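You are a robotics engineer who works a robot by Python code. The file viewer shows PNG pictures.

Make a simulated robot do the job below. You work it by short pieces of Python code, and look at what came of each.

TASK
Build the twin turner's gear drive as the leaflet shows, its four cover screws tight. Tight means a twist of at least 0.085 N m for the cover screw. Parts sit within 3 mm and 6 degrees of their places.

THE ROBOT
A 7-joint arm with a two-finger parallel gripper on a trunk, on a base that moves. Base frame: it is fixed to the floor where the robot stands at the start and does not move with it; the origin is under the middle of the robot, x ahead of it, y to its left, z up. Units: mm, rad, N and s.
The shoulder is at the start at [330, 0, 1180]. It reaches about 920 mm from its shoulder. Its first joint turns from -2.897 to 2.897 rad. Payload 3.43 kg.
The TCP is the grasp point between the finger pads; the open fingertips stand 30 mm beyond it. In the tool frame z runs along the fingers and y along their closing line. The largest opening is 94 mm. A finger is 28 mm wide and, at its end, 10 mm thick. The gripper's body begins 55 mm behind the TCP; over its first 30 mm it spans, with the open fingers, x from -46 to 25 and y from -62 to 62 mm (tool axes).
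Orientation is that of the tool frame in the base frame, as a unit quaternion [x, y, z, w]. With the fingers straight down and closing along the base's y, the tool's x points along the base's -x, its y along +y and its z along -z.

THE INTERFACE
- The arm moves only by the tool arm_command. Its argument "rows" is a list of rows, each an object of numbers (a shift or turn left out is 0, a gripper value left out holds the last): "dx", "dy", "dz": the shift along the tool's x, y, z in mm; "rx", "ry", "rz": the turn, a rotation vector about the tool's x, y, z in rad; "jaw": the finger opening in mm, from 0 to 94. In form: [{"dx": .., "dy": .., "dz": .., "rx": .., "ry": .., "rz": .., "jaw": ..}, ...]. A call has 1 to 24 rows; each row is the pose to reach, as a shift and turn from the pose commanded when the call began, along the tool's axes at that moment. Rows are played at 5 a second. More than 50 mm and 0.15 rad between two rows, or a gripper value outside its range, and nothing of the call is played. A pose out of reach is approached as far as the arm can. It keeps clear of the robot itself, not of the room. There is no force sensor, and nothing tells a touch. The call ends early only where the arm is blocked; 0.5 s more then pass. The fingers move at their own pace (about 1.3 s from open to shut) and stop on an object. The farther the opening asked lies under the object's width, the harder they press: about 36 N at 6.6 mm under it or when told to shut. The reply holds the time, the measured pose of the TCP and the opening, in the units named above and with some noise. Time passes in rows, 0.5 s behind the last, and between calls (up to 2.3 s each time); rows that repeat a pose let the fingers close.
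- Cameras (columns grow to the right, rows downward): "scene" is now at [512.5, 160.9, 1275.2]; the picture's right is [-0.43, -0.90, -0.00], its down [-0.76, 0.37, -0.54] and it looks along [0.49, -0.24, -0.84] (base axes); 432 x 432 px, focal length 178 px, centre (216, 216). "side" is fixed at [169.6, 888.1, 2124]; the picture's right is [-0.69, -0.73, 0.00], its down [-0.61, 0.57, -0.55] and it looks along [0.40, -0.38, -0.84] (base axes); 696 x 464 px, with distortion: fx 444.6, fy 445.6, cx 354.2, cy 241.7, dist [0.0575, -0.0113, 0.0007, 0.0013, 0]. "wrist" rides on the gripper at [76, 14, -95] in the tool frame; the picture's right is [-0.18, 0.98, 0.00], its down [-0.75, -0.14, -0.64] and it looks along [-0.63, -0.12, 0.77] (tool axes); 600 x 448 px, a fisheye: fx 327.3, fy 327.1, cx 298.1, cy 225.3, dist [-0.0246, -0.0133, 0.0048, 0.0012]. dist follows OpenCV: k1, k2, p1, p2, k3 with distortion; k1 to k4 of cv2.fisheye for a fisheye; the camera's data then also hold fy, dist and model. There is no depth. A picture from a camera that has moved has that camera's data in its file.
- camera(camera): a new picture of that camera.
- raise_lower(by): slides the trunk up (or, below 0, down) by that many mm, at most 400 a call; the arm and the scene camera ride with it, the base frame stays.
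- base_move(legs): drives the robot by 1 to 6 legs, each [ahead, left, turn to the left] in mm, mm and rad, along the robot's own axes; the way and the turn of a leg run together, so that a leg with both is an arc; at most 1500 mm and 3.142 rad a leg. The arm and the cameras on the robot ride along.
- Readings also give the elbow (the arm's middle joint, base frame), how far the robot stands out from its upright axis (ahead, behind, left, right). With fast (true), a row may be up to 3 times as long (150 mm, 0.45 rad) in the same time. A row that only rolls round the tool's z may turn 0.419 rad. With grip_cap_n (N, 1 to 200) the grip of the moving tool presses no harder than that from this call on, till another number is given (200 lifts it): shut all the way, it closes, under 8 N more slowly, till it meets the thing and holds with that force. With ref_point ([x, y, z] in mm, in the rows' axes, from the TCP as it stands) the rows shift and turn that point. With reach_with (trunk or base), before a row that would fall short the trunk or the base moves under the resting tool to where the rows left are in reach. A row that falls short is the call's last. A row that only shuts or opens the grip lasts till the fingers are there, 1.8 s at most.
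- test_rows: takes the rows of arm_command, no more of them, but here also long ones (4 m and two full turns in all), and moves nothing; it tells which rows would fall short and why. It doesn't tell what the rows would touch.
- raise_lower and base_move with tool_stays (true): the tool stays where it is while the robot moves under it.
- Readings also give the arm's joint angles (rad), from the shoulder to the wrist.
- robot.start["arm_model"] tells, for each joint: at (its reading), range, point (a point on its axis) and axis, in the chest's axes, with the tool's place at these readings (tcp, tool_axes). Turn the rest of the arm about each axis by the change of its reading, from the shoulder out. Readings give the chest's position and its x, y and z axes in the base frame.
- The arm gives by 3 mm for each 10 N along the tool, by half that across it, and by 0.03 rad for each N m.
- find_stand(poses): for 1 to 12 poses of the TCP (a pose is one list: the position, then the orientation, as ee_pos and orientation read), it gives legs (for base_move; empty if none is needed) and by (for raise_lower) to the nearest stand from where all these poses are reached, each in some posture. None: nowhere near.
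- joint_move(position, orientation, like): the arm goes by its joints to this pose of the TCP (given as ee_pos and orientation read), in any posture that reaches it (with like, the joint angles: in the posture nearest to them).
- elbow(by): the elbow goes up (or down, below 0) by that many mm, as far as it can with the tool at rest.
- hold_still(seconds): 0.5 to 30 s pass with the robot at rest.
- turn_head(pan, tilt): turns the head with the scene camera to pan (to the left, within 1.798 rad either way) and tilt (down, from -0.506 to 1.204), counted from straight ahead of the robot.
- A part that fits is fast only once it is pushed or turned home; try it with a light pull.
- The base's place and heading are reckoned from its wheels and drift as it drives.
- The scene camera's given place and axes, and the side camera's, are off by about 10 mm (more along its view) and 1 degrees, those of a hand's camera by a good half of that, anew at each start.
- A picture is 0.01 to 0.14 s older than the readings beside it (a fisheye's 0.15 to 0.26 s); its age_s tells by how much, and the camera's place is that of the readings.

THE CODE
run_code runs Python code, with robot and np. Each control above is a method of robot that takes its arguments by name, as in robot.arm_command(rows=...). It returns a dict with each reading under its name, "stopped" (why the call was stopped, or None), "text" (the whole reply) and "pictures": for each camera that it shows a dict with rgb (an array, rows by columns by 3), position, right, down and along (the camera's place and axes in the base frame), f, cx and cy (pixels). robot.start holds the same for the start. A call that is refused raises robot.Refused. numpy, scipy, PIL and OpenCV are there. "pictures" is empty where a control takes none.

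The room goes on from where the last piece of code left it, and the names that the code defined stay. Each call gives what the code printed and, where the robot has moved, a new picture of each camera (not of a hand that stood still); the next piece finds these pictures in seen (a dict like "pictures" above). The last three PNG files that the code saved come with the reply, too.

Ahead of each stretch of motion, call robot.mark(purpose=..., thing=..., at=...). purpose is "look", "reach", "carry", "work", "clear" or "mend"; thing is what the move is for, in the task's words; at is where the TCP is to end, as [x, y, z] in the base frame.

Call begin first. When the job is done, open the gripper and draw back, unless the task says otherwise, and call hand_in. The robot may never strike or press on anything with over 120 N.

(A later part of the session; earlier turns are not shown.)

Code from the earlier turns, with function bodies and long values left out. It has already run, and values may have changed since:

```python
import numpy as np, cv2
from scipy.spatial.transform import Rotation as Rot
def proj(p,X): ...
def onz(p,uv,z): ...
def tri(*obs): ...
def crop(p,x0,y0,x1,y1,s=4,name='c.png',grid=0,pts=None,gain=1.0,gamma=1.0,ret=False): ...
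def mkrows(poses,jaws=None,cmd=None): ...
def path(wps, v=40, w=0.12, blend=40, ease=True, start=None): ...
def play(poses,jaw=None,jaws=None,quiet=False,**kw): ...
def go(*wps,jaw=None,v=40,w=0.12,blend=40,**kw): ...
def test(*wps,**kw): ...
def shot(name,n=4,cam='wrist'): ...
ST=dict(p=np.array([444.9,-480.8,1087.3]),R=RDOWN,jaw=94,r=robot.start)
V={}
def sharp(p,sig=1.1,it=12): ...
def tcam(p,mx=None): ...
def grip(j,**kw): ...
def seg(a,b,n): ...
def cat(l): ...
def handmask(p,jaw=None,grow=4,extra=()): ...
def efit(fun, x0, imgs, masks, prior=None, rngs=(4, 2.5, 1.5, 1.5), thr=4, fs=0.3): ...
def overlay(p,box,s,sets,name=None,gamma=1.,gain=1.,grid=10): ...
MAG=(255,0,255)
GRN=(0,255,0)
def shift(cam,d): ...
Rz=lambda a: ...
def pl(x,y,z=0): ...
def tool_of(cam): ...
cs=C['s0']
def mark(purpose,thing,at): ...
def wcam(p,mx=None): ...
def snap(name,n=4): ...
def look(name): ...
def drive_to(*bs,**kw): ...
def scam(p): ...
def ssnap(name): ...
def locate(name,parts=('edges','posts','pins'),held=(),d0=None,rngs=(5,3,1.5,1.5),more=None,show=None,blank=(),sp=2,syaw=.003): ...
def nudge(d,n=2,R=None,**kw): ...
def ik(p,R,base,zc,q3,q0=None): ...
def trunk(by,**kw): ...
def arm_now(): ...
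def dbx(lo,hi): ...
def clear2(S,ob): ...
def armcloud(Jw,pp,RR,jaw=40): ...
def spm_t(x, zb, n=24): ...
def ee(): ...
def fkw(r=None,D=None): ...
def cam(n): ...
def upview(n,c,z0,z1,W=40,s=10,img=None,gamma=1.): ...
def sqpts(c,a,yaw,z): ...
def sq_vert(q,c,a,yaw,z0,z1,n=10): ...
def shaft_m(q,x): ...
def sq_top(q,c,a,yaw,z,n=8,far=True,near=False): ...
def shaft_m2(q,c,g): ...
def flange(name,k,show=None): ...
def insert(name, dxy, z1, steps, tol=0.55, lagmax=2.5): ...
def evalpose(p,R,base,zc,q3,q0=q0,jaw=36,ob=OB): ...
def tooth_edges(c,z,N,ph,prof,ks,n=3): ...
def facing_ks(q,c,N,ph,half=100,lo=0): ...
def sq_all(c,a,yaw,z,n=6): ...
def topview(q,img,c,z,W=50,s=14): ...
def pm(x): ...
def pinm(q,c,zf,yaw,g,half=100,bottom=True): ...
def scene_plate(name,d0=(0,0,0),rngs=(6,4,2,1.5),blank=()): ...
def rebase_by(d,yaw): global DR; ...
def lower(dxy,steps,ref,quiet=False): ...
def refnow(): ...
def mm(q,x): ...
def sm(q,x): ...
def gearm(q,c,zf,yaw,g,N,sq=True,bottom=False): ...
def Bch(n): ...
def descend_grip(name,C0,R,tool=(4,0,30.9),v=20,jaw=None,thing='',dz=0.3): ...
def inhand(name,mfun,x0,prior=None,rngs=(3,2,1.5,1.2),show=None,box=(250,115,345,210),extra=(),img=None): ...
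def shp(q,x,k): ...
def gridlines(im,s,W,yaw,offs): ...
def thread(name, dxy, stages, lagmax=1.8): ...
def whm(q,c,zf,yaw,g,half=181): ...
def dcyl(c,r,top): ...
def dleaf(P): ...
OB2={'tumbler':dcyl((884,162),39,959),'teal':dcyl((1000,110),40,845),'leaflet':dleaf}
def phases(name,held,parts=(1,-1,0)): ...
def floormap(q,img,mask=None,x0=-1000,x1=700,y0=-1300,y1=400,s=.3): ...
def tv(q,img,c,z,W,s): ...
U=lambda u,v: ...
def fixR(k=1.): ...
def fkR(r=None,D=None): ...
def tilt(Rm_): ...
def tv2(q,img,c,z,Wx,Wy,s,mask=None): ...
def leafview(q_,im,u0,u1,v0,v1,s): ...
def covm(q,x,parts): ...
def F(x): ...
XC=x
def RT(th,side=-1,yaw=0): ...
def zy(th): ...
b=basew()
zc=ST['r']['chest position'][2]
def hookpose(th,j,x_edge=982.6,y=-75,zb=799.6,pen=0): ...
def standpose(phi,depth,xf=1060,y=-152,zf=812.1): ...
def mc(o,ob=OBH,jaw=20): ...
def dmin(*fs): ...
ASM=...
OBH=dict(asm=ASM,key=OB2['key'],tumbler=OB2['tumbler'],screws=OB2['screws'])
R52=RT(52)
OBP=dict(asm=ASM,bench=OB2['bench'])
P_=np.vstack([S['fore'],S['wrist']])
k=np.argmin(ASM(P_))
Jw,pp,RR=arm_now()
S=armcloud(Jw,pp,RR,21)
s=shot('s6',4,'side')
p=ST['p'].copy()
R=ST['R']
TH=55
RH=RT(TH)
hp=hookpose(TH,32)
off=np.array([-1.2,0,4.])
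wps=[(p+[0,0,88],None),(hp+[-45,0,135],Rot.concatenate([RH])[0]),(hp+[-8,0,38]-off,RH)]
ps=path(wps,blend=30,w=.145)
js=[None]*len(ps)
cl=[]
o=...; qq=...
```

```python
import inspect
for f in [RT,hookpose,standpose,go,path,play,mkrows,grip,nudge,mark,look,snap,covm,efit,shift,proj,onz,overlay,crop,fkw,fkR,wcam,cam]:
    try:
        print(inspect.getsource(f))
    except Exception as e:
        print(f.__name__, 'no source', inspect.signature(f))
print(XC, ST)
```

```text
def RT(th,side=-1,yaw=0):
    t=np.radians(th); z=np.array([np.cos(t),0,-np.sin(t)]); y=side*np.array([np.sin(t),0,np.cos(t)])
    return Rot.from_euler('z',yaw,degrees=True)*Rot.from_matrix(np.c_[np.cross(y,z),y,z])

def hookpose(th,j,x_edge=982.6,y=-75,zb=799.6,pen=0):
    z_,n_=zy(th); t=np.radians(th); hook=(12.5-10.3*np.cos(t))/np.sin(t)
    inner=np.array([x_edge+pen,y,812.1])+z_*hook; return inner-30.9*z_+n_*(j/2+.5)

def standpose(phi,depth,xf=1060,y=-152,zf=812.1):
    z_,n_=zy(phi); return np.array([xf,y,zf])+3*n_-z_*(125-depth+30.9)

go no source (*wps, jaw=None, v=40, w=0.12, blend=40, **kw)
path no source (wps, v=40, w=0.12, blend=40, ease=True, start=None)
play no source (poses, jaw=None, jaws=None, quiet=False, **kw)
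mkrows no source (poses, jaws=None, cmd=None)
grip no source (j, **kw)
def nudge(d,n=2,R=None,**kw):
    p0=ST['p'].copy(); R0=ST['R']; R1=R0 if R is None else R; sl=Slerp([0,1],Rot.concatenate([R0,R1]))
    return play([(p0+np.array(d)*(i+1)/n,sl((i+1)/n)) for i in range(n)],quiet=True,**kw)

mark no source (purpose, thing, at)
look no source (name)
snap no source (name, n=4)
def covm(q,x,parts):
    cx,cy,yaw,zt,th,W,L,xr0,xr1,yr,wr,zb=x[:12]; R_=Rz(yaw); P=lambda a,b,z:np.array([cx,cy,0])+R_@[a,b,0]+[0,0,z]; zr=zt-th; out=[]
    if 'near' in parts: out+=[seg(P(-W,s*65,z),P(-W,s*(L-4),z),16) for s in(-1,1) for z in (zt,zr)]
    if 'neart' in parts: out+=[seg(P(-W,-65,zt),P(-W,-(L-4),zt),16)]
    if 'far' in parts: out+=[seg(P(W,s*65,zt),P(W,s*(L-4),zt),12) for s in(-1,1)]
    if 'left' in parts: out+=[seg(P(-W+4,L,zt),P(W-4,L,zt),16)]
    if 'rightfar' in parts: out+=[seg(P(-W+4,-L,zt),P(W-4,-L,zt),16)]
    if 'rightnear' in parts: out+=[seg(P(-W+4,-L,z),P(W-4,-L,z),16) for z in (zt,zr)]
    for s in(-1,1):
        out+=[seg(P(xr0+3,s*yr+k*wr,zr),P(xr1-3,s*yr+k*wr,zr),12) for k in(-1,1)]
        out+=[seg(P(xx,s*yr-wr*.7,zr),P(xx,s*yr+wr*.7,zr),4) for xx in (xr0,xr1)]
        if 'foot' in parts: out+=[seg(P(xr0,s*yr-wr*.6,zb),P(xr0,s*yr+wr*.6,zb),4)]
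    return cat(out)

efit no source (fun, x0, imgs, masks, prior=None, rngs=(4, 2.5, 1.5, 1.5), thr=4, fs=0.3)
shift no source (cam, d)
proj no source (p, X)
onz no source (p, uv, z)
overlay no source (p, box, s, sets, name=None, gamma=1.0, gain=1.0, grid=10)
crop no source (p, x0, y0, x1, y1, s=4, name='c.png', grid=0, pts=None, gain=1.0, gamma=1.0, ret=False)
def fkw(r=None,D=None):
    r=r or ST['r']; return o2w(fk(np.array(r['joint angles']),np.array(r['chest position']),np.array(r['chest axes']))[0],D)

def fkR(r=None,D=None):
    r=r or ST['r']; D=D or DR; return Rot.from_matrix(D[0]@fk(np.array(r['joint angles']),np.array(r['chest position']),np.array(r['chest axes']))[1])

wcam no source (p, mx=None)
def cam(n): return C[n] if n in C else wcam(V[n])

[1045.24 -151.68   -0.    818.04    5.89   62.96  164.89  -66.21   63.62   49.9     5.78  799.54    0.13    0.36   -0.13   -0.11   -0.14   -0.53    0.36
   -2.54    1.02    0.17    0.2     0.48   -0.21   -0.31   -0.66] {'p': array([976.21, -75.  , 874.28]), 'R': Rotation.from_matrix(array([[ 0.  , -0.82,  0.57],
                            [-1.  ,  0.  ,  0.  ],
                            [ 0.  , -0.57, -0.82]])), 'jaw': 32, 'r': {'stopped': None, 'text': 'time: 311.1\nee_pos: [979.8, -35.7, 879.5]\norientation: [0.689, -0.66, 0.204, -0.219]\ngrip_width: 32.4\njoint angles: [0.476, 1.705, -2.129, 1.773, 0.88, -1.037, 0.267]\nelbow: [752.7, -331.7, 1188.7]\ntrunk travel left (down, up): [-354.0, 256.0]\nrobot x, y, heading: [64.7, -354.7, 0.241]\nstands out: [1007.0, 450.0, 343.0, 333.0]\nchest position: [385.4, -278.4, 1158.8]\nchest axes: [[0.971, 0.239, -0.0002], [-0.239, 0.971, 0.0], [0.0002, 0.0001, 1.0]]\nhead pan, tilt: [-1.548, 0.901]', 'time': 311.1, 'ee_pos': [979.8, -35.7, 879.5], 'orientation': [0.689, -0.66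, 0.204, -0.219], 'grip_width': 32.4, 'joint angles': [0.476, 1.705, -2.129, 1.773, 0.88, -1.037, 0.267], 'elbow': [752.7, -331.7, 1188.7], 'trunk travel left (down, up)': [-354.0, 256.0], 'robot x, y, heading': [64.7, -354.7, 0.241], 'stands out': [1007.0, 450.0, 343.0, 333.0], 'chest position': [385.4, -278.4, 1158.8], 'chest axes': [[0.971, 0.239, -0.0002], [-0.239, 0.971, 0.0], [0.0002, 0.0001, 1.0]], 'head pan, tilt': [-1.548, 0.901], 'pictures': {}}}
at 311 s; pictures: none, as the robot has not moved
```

```python
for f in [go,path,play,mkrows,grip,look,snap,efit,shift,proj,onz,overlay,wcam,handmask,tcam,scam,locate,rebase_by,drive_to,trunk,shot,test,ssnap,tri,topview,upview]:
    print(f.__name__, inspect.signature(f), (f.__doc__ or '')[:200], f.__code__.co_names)
c=cam('w96'); print({k:(v if k!='rgb' else v.shape) for k,v in c.items()})
pts=covm(None,XC,('near','far','left','foot'))
overlay(c,(0,0,600,448),2,[pts],name='o.png')
```

```text
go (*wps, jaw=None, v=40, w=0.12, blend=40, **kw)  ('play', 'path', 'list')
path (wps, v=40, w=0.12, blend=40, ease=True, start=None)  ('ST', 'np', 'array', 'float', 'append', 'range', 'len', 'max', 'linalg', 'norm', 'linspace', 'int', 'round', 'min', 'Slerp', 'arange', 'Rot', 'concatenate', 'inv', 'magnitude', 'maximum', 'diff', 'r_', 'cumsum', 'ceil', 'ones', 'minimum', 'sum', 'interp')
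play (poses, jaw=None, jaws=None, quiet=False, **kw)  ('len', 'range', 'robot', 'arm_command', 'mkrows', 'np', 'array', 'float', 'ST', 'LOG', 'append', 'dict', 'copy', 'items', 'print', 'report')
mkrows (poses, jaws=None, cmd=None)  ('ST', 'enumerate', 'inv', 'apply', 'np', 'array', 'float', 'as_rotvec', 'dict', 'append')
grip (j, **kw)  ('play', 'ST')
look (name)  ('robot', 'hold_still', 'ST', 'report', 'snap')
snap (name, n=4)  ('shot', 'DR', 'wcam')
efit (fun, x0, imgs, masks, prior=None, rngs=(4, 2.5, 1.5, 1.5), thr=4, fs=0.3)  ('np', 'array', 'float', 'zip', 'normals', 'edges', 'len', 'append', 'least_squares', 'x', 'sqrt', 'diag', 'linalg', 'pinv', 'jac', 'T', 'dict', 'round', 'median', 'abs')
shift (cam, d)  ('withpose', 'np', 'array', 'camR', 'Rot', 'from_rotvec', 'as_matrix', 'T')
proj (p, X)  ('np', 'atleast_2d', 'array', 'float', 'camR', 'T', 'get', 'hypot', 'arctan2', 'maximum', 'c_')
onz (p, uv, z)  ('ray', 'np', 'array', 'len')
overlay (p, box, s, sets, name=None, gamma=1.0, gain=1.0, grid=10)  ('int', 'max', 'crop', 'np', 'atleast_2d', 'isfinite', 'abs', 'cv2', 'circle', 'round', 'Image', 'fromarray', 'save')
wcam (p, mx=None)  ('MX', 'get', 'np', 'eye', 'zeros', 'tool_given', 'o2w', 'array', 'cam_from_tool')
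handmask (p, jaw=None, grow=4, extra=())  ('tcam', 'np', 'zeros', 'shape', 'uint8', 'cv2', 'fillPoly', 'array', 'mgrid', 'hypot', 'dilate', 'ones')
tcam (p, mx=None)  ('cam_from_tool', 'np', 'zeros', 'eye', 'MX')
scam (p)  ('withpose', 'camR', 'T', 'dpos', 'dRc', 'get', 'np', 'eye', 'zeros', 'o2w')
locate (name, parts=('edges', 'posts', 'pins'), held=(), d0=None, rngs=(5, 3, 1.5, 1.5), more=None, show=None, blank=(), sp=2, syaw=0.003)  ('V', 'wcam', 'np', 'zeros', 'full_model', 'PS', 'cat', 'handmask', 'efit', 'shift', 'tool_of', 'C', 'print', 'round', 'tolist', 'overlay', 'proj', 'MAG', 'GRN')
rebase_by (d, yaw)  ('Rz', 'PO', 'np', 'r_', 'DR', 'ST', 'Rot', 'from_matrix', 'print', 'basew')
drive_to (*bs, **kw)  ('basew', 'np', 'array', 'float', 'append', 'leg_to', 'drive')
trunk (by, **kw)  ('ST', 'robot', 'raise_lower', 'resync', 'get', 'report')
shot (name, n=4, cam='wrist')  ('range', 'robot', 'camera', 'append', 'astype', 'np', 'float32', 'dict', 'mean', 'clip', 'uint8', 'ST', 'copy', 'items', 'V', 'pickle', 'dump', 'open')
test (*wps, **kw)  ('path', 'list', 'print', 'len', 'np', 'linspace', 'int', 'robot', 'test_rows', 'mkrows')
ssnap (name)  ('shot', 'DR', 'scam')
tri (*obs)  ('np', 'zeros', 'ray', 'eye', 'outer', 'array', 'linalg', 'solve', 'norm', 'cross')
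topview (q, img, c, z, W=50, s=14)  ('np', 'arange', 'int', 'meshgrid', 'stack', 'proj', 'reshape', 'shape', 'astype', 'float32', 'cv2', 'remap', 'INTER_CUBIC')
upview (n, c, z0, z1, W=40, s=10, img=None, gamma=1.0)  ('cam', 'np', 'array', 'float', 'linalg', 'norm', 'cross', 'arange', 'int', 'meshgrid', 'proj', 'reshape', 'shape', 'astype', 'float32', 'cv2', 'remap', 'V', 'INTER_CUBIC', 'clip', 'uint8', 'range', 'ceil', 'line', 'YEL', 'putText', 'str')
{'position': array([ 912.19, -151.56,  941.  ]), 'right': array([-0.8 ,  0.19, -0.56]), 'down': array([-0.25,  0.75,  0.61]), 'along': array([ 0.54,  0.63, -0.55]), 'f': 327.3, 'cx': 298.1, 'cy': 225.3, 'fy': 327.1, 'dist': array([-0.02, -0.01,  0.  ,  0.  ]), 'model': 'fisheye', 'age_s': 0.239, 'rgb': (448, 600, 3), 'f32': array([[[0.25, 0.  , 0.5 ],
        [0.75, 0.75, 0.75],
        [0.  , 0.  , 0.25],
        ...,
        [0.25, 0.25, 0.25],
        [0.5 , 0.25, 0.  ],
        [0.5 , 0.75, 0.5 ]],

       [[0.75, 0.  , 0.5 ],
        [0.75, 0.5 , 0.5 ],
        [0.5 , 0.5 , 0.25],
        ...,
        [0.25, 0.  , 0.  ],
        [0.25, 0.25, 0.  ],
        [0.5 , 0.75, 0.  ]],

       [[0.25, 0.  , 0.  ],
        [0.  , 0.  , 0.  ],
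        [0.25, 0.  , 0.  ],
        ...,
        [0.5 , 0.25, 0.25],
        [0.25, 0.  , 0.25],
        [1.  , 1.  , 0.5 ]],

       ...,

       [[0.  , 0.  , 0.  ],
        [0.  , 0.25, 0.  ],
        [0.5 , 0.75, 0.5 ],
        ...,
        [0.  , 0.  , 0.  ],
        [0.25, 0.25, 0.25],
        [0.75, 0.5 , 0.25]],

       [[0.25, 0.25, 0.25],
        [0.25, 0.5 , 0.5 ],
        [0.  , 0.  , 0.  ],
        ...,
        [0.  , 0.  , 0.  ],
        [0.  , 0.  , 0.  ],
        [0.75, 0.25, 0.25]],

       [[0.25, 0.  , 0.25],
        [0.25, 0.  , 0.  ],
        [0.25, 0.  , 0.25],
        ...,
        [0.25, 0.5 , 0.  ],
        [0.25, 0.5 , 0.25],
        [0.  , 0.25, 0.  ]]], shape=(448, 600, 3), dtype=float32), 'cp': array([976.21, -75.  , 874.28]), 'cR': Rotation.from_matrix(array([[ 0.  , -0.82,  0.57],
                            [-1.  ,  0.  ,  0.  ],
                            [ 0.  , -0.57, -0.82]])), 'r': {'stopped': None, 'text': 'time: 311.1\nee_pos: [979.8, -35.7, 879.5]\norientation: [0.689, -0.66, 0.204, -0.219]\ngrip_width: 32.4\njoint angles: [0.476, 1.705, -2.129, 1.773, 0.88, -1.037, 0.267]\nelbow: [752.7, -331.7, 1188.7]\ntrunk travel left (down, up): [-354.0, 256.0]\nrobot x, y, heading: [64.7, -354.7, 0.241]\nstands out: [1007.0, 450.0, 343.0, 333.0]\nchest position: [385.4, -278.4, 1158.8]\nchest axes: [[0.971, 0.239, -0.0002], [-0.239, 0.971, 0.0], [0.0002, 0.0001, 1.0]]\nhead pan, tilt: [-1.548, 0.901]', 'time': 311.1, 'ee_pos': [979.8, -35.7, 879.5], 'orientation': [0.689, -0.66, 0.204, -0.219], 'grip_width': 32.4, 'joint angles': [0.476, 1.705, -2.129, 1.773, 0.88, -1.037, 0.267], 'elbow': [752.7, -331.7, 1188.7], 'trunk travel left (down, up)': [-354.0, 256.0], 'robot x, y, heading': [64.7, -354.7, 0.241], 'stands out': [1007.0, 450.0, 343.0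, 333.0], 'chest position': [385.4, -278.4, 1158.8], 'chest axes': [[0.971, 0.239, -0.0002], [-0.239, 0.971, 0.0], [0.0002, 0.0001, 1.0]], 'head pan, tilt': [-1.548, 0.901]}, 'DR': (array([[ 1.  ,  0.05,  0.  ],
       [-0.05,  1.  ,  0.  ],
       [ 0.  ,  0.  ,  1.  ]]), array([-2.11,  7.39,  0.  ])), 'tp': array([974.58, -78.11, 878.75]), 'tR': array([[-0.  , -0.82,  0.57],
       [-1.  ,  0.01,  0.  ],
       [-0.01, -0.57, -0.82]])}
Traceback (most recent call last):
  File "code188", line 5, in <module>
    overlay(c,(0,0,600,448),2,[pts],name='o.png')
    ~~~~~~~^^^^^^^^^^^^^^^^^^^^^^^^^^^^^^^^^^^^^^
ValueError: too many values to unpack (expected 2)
at 311 s; pictures: none, as the robot has not moved
```

```python
m=covm(c,XC,('near','far','left','foot')); print(type(m),[np.shape(a) for a in m])
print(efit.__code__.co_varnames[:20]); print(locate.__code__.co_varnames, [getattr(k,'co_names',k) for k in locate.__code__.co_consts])
overlay(c,(0,0,600,448),2,[(proj(c,m[0]),MAG)],name='o.png')
```

```text
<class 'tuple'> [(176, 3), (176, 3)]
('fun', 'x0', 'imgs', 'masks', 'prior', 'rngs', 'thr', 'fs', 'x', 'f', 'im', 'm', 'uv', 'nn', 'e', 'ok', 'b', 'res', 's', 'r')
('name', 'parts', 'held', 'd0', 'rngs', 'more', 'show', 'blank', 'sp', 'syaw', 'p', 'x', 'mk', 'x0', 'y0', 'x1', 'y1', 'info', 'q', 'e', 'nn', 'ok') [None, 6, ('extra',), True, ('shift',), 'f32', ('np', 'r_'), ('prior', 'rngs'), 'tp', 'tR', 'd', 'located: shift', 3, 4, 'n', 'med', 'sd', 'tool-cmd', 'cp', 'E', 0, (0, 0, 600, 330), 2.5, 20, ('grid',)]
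at 311 s; pictures: o.png
```

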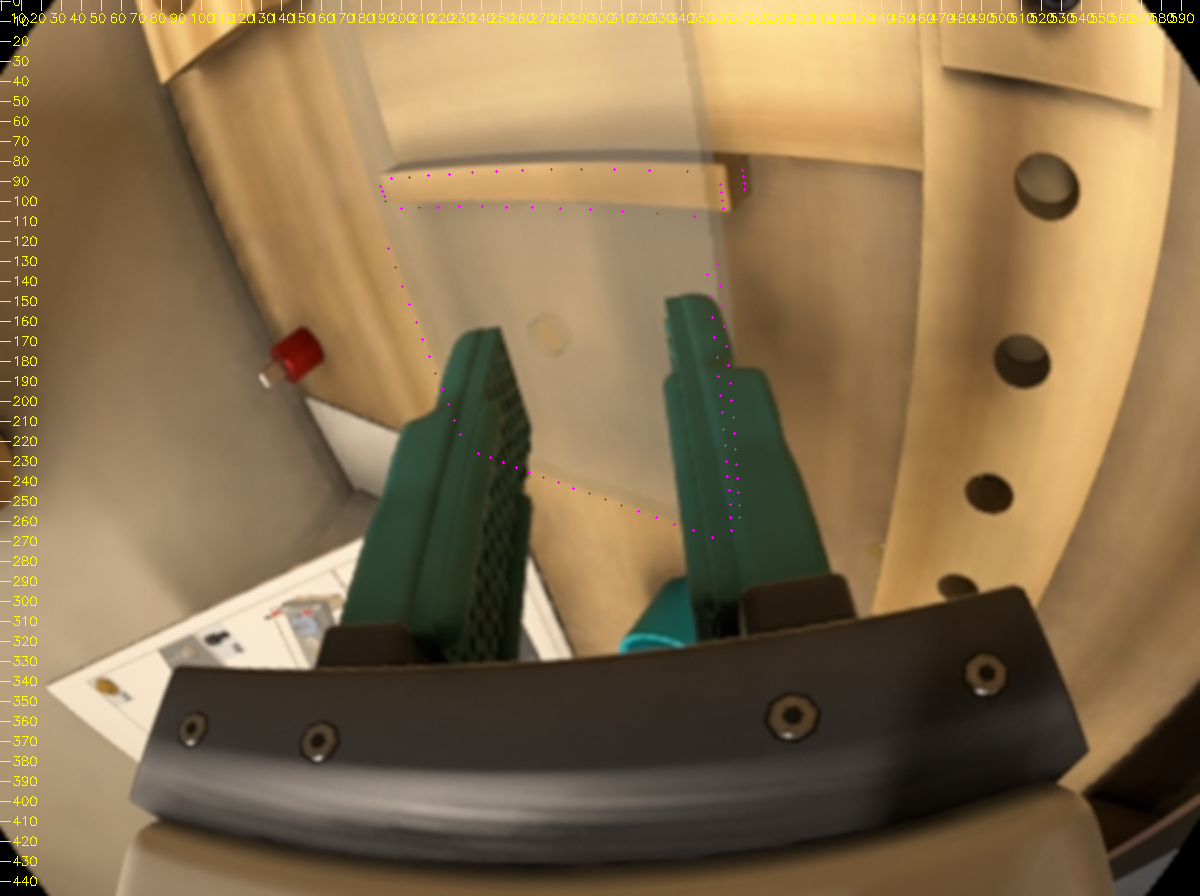

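```python
def covm2(x=XC):
    cx,cy,yaw,zt,th,W,L,xr0,xr1,yr,wr,zb=x[:12]; R_=Rz(yaw); P=lambda a,b,z:np.array([cx,cy,0])+R_@[a,b,0]+[0,0,z]; zr=zt-th; out=[]
    out+=[seg(P(-W,-40,z),P(-W,40,z),16) for z in (zt,zr)]
    out+=[seg(P(-W,60,z),P(-W,75,z),8) for z in (zt,zr)]
    out+=[seg(P(W,60,zt),P(W,L-20,zt),12)]
    out+=[seg(P(-W+4,L,zt),P(W-20,L,zt),12)]
    s=1
    out+=[seg(P(xr0+3,s*yr+k*wr,zr),P(xr1-3,s*yr+k*wr,zr),20) for k in(-1,1)]
    out+=[seg(P(xx,s*yr-wr*.7,zr),P(xx,s*yr+wr*.7,zr),6) for xx in (xr0,xr1)]
    out+=[seg(P(xr0,s*yr-wr*.6,zb),P(xr0,s*yr+wr*.6,zb),6)]
    return cat(out)
m=covm2()
a=overlay(c,(300,20,420,160),8,[(proj(c,m[0]),MAG)],name='o.png')
mk=handmask(V['w96'])
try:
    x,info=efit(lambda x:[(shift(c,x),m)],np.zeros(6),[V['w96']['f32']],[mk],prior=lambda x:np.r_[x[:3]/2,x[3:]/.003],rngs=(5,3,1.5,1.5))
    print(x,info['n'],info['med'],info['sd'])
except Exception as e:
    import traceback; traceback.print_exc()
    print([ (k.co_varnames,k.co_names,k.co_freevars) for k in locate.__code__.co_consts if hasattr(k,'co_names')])
```

```text
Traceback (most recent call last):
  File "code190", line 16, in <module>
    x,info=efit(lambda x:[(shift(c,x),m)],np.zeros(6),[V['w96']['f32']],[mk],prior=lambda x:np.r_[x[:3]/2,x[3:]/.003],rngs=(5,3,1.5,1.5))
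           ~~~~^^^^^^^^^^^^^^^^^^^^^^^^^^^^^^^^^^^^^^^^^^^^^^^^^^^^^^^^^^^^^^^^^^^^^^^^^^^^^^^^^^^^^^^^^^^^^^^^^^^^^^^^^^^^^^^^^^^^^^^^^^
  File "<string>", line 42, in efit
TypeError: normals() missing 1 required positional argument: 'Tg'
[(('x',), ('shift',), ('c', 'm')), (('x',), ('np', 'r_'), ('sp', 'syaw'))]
at 311 s; pictures: o.png
```

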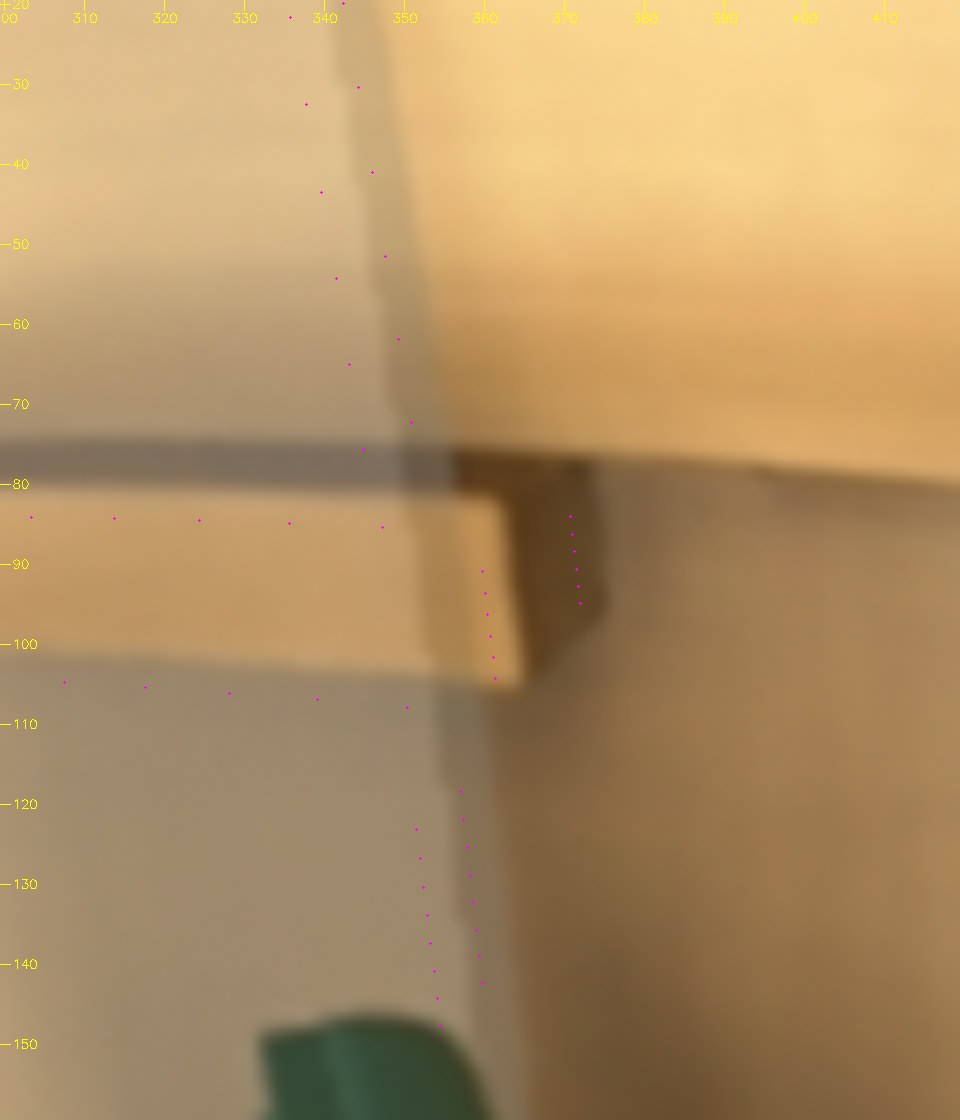

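```python
def fitcov(name,x0=np.zeros(6),rngs=(3,2,1.5,1.5),m=None):
    c=wcam(V[name]); m=covm2() if m is None else m; mk=handmask(V[name])
    x,info=efit(lambda x:[(shift(c,x),*m)],x0,[V[name]['f32']],[mk],prior=lambda x:np.r_[x[:3]/3,x[3:]/.004],rngs=rngs)
    return x,info,shift(c,x)
# coarse init from the rail's end corners
cx,cy,yaw,zt,th,W,L,xr0,xr1,yr,wr,zb=XC[:12]; P_=lambda a,b,z:np.array([cx,cy,0])+Rz(yaw)@[a,b,0]+[0,0,z]
Xs=np.array([P_(xr0,yr-wr,zt-th),P_(xr0,yr+wr,zt-th),P_(xr0,yr+wr,zb)]); uv=np.array([[362.3,81.3],[365.3,105.5],[375.5,96]])
print(proj(c,Xs))
from scipy.optimize import least_squares
s0=least_squares(lambda x:np.r_[(proj(shift(c,x),Xs)-uv).ravel()/.5,x[:3]/2,x[3:]/.004],np.zeros(6)); print(s0.x)
x,info,c2=fitcov('w96',s0.x); print(np.round(x,4).tolist(),{k:info[k] for k in ('n','med','sd')})
tp,tR=tool_of(c2); print(tp, tp-ST['p'], fkw(), (Rot.from_matrix(tR)*ST['R'].inv()).as_rotvec())
a=overlay(c2,(160,0,420,280),4,[(proj(c2,m[0]),MAG)],name='o.png',grid=20)
```

```text
[[359.17  86.05]
 [362.01 109.05]
 [372.63 100.29]]
[ 1.56  1.91  0.36  0.   -0.    0.  ]
[2.1832, 2.3667, -0.1527, -0.002, -0.0009, 0.0006] {'n': [92], 'med': [0.18], 'sd': array([0.14, 0.22, 0.49, 0.  , 0.  , 0.  ])}
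[976.78 -75.83 878.5 ] [ 0.57 -0.83  4.22] [974.84 -75.75 879.78] [ 0. -0. -0.]
at 311 s; pictures: o.png
```

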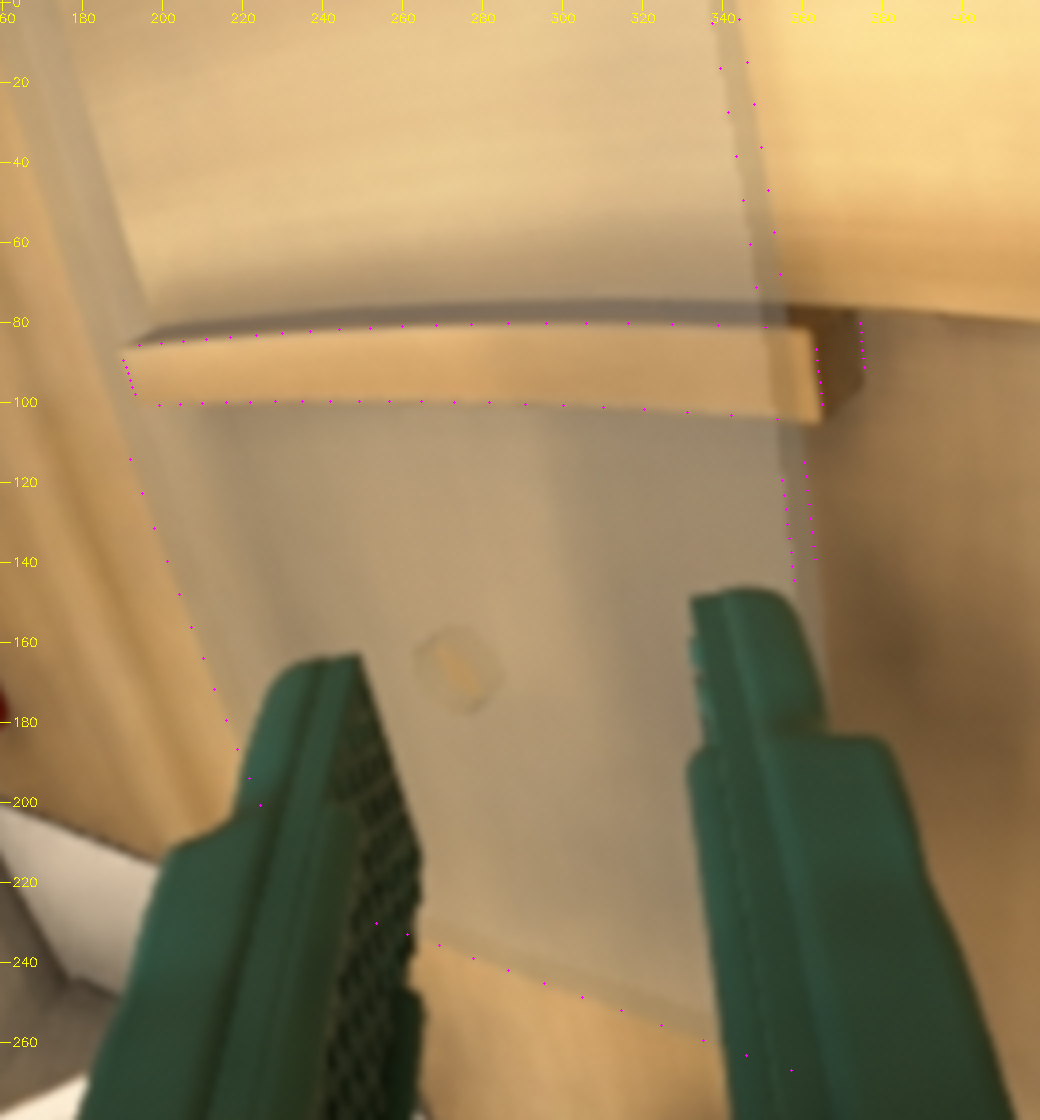

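```python
off=tp-ST['p']; z_,n_=zy(55); print(z_,n_,hp)
dF=tp-fkw()   # cover frame minus FK
h1=hp-1.2*n_+np.array([0,0,1.2])
mark('reach','clear cover',hp)
go((h1-12*z_-off,RT(55)),(h1-off,RT(55)),v=9,blend=6)
look('w97')
x,info,c2=fitcov('w97',x); print(np.round(x,4).tolist(),{k:info[k] for k in ('n','med','sd')})
tp,tR=tool_of(c2); print('true',tp,'true-cmd',tp-ST['p'],'fk+dF',fkw()+dF,'target',hp)
a=overlay(c2,(160,0,460,300),4,[(proj(c2,m[0]),MAG)],name='o.png',grid=20)
```

```text
[ 0.57  0.   -0.82] [0.82 0.   0.57] [983.01 -75.   840.28]
 t 312.7 ee [979.68 -75.47 841.4 ] ee-cmd [-1.78 -1.3   4.82] rot [0.008, 0.003, -0.004] jaw 32.4 q [0.45, 1.64, -2.17, 1.71, 0.82, -1.01, 0.28] 
 t 313.2 ee [979.47 -75.56 841.3 ] ee-cmd [-1.99 -1.39  4.72] rot [0.008, 0.003, -0.004] jaw 32.4 q [0.45, 1.64, -2.17, 1.71, 0.82, -1.01, 0.28] 
[1.3146, 1.6464, 0.2343, -0.0022, -0.0016, 0.0002] {'n': [81], 'med': [0.19], 'sd': array([0.12, 0.16, 0.3 , 0.  , 0.  , 0.  ])}
true [980.62 -74.8  841.09] true-cmd [-0.84 -0.63  4.51] fk+dF [980.77 -75.15 840.24] target [983.01 -75.   840.28]
at 313 s; pictures: scene, wrist, side, o.png
```

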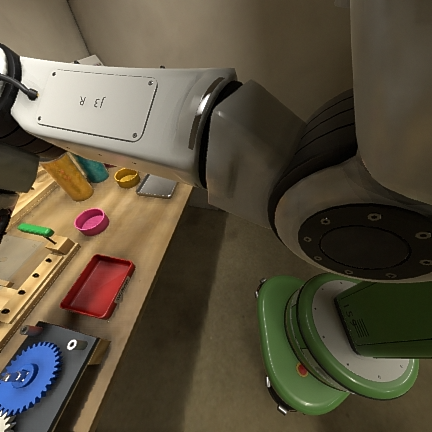

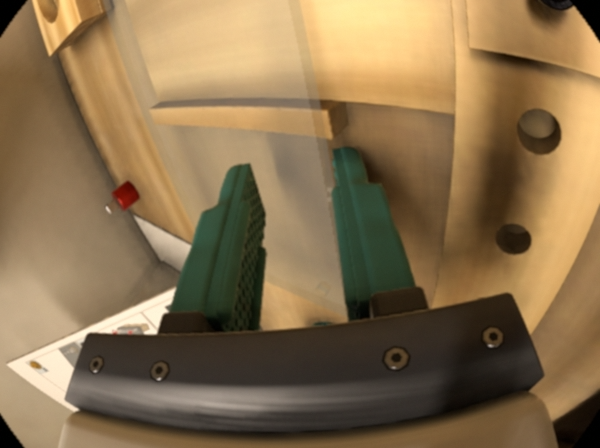

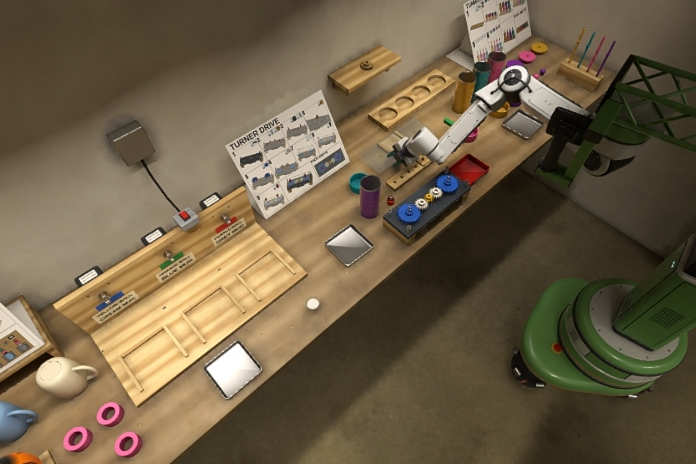

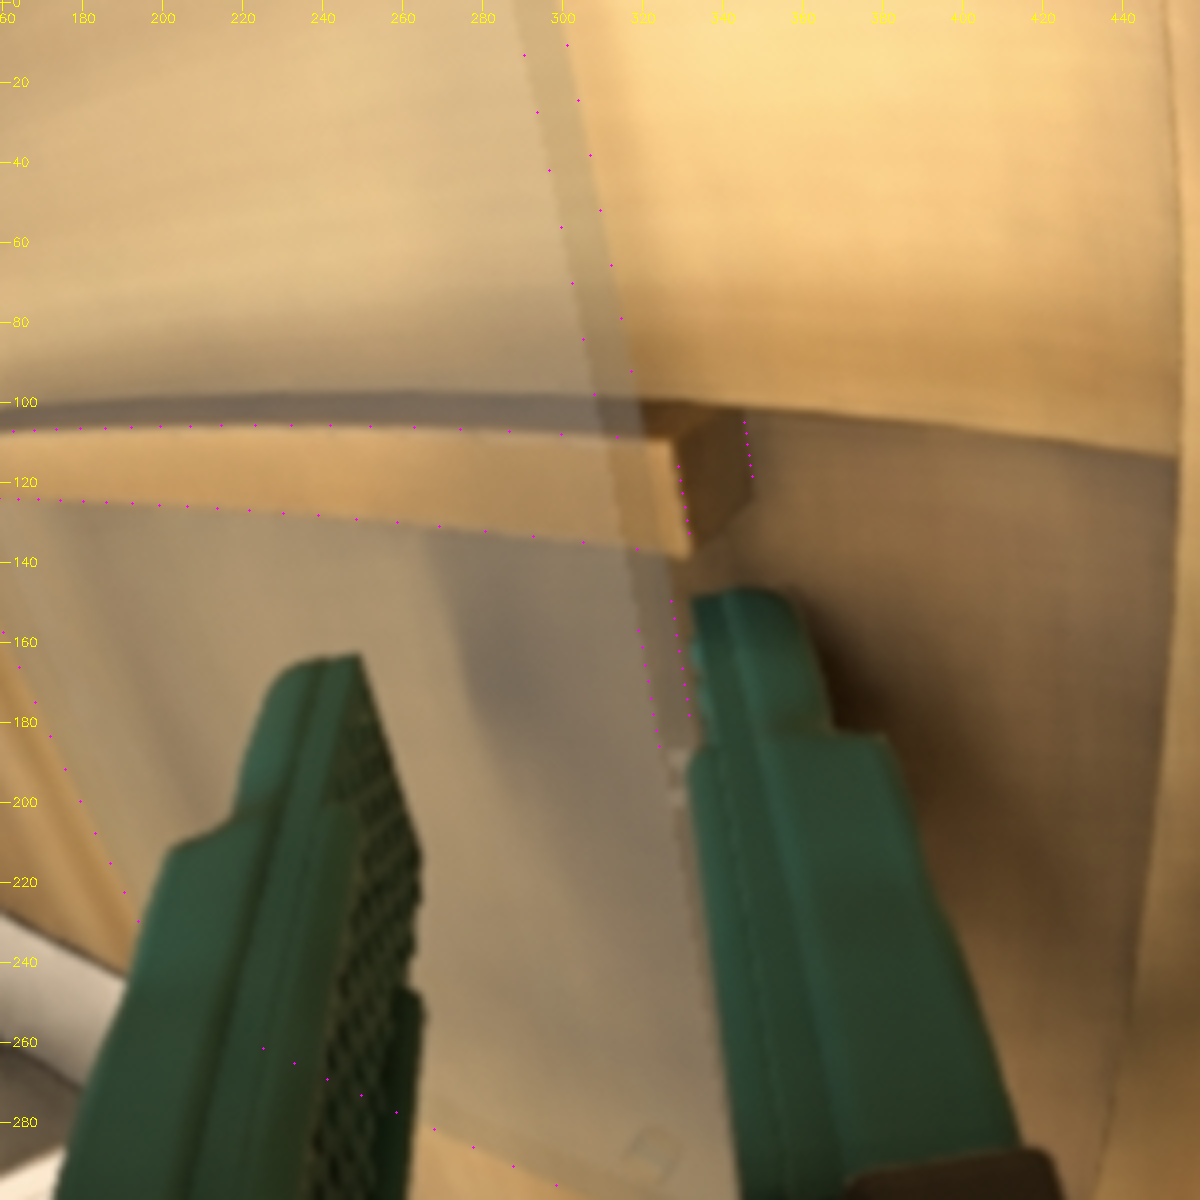

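```python
f0=fkw(); p0=ST['p'].copy()
d=1.4*n_+3.6*z_+np.array([.3,0,0]); print(d)
nudge(d,n=2)
look('w98')
x,info,c2=fitcov('w98',x); print(np.round(x,4).tolist(),{k:info[k] for k in ('n','med','sd')})
tp,tR=tool_of(c2); print('true',tp,'true-cmd',tp-ST['p'],'fk+dF',fkw()+dF,'target',hp,'lag',fkw()-f0-d)
a=overlay(c2,(260,60,420,240),6,[(proj(c2,m[0]),MAG)],name='o.png',grid=20)
```

```text
[ 3.51  0.   -2.15]
 t 314.3 ee [982.92 -74.73 840.9 ] ee-cmd [-2.05 -0.56  6.47] rot [0.007, -0.0, -0.003] jaw 32.2 q [0.45, 1.63, -2.17, 1.69, 0.83, -1.0, 0.27] 
[1.193, 1.8892, -1.9258, 0.0009, -0.0054, -0.0021] {'n': [77], 'med': [0.26], 'sd': array([0.12, 0.16, 0.33, 0.  , 0.  , 0.  ])}
true [984.43 -74.45 838.25] true-cmd [-0.54 -0.28  3.82] fk+dF [984.9  -76.24 838.46] target [983.01 -75.   840.28] lag [ 0.62 -1.09  0.37]
at 314 s; pictures: scene, wrist, side, o.png
```

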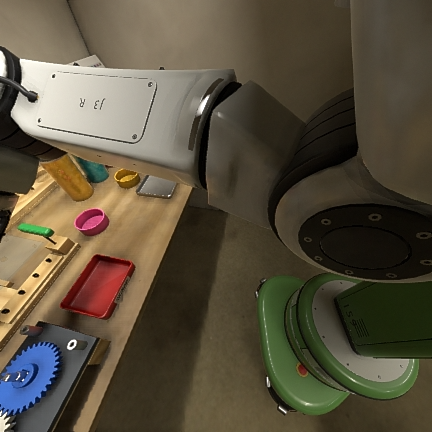

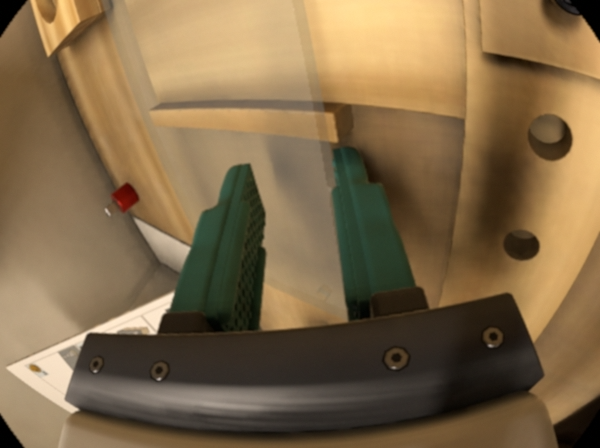

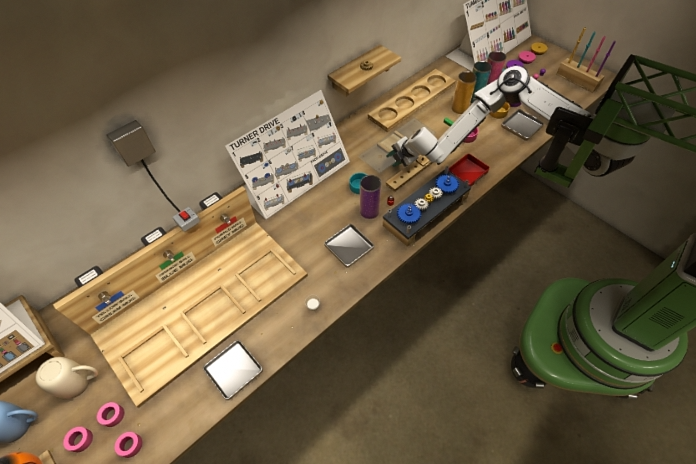

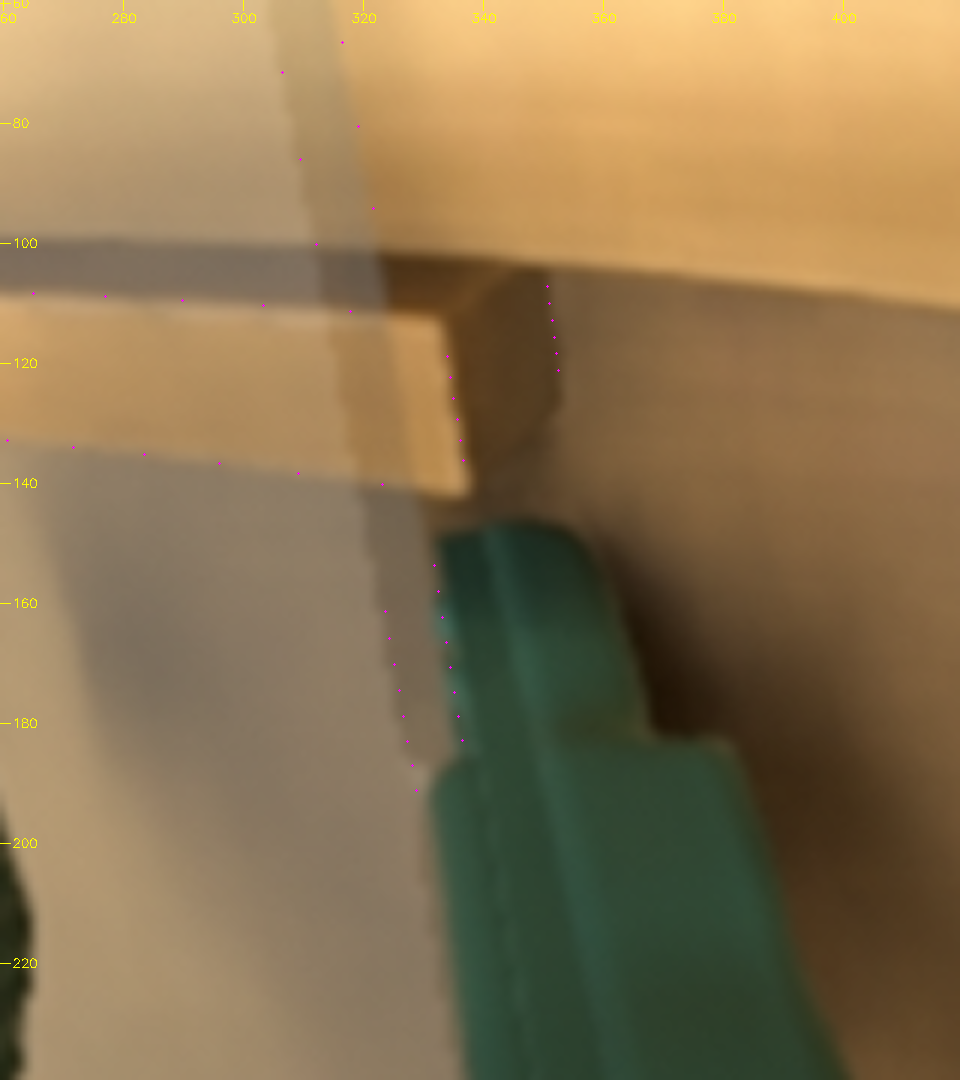

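```python
off=tp-ST['p']
mark('work','clear cover',tp+[-1,0,2])
p0=ST['p'].copy()
r=play([(p0,RT(55)),(p0+[-.4,0,.1],RT(55)),(p0+[-.8,0,.2],RT(55)),(p0+[-1.2,0,.4],RT(55)),(p0+[-1.5,0,.6],RT(55))],jaw=0,grip_cap_n=8)
look('w99')
c=cam('w99'); crop(c,180,40,420,260,s=5,name='o.png',grid=20)
```

```text
t 320.9 ee [981.3  -75.05 839.9 ] ee-cmd [-2.17 -0.88  4.87] rot [0.008, -0.006, -0.006] jaw 16.9 q [0.45, 1.63, -2.17, 1.7, 0.81, -1.0, 0.28] 
 t 321.4 ee [981.3  -75.05 839.9 ] ee-cmd [-2.17 -0.88  4.87] rot [0.01, -0.005, -0.007] jaw 16.4 q [0.45, 1.63, -2.17, 1.7, 0.81, -1.0, 0.29]
at 322 s; pictures: scene, wrist, side, o.png
```

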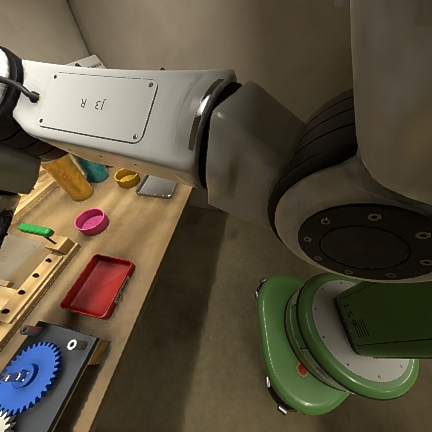

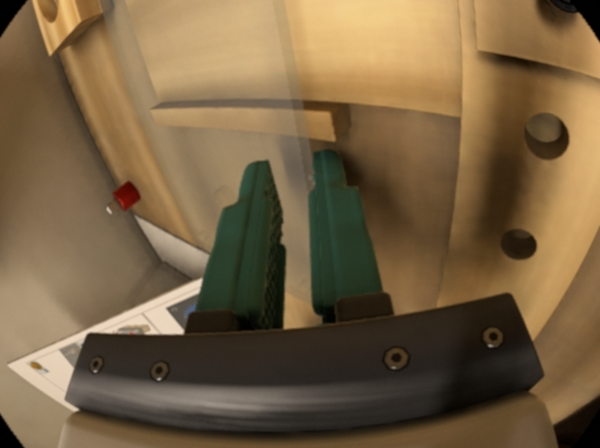

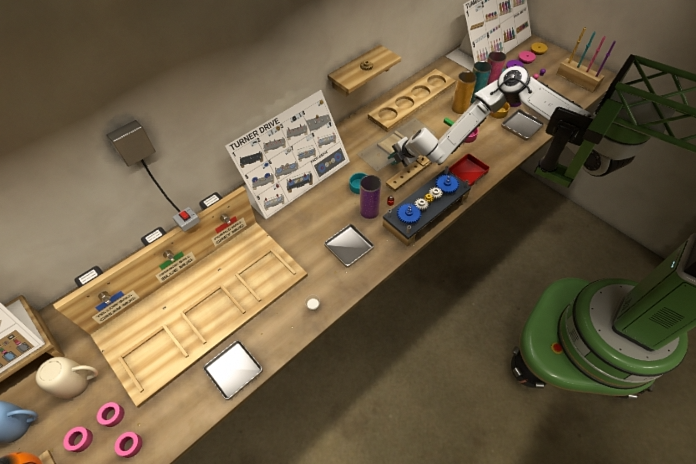

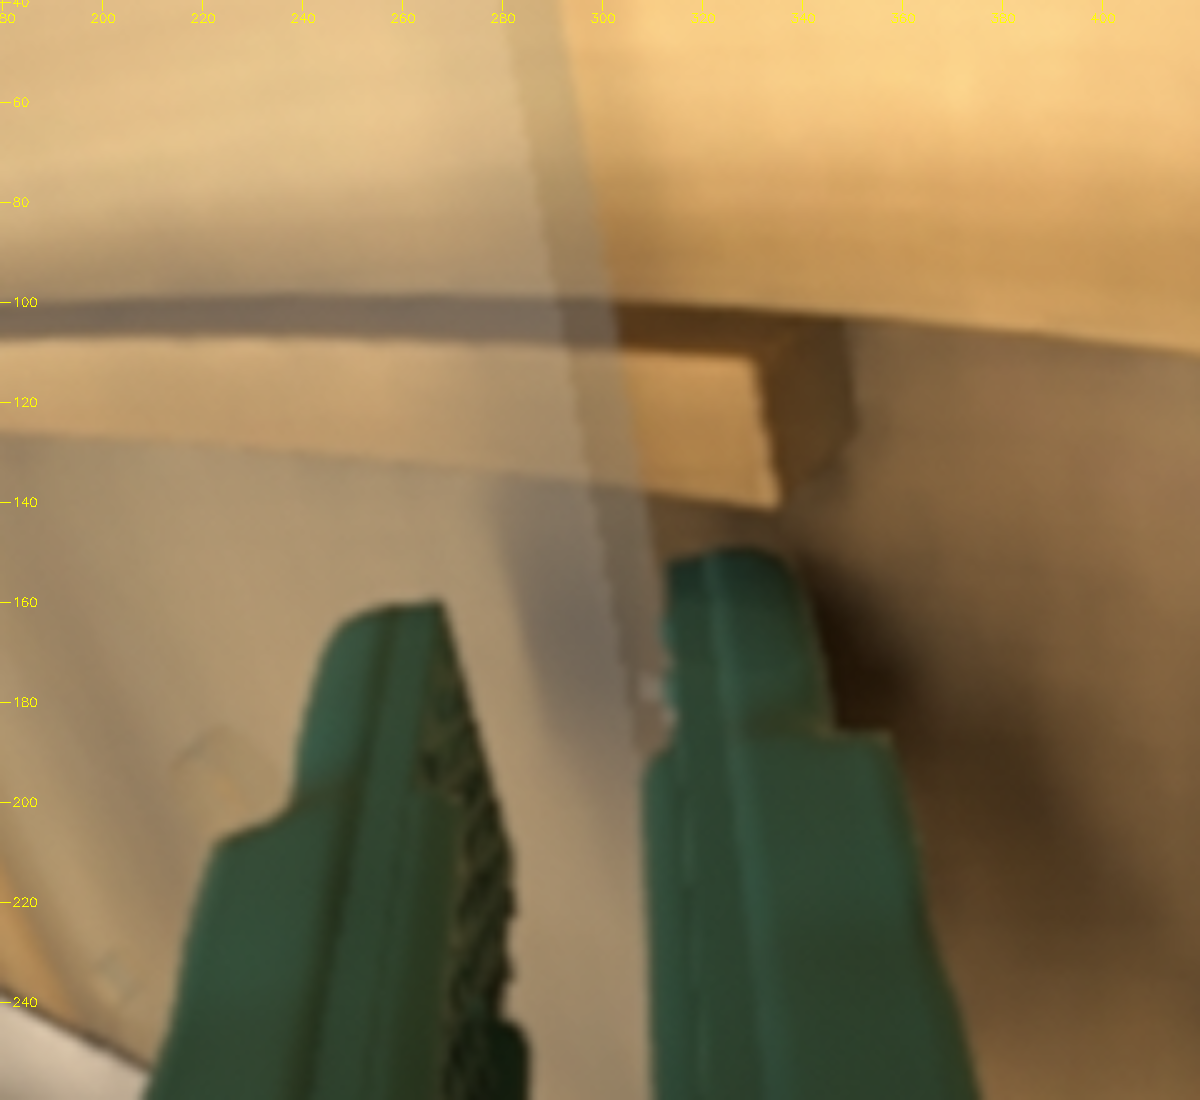

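```python
def railm(x=XC):
    cx,cy,yaw,zt,th,W,L,xr0,xr1,yr,wr,zb=x[:12]; R_=Rz(yaw); P=lambda a,b,z:np.array([cx,cy,0])+R_@[a,b,0]+[0,0,z]; zr=zt-th; out=[]
    s=1
    out+=[seg(P(xr0+3,s*yr+k*wr,zr),P(xr1-3,s*yr+k*wr,zr),24) for k in(-1,1)]
    out+=[seg(P(xr0+3,s*yr-wr,zb+4),P(xr1-30,s*yr-wr,zb+4),2)]
    out+=[seg(P(xx,s*yr-wr*.7,zr),P(xx,s*yr+wr*.7,zr),8) for xx in (xr0,xr1)]
    out+=[seg(P(xr0,s*yr-wr*.6,zb),P(xr0,s*yr+wr*.6,zb),6)]
    return cat(out)
x,info,c2=fitcov('w99',np.array([1.3,1.8,-.5,0,-.002,0]),m=railm()); print(np.round(x,4).tolist(),{k:info[k] for k in ('n','med','sd')})
tp,tR=tool_of(c2); print('true',tp,'true-cmd',tp-ST['p'],'fk+dF',fkw()+dF)
def sheet(x,parts=('near','far','left','holes')):
    # x: centre(3), rotvec(3); local: a across (far +), b along (left +), top z=+2.95
    R_=Rot.from_rotvec(x[3:6]).as_matrix(); P=lambda a,b,z:x[:3]+R_@[a,b,z]; W=62.6; L=164.9; h=2.95; out=[]
    if 'near' in parts: out+=[seg(P(-W,-20,z),P(-W,62,z),20) for z in (h,-h)]
    if 'far' in parts: out+=[seg(P(W,-60,h),P(W,40,h),12),seg(P(W,65,h),P(W,L-4,h),16)]
    if 'left' in parts: out+=[seg(P(-W+4,L,h),P(W-4,L,h),16)]
    if 'holes' in parts:
        t=np.linspace(0,2*np.pi,24,endpoint=False)
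        out+=[(np.array([P(6.1*np.cos(u),100+6.1*np.sin(u),h) for u in t]),np.array([R_@[-np.sin(u),np.cos(u),0] for u in t]))]
    return cat(out)
xs0=np.r_[XC[0]+6,XC[1],815.1+2,0,0.03,0]
im=V['w99']['f32']; 
g=im.mean(2); bg=cv2.GaussianBlur(g,(0,0),8); e=np.clip(128+(g-bg)*8,0,255).astype(np.uint8)
q=dict(c2); q['rgb']=np.dstack([e]*3); q['f32']=q['rgb'].astype(np.float32)
overlay(q,(100,0,400,330),4,[(proj(c2,sheet(xs0)[0]),MAG)],name='o.png',grid=20)
```

```text
[1.0908, 1.0786, -0.4228, 0.0029, -0.0033, 0.0006] {'n': [68], 'med': [0.19], 'sd': array([0.11, 0.39, 0.57, 0.  , 0.  , 0.  ])}
true [982.53 -74.88 839.62] true-cmd [-0.94 -0.71  4.59] fk+dF [982.59 -75.2  837.7 ]
at 322 s; pictures: o.png
```

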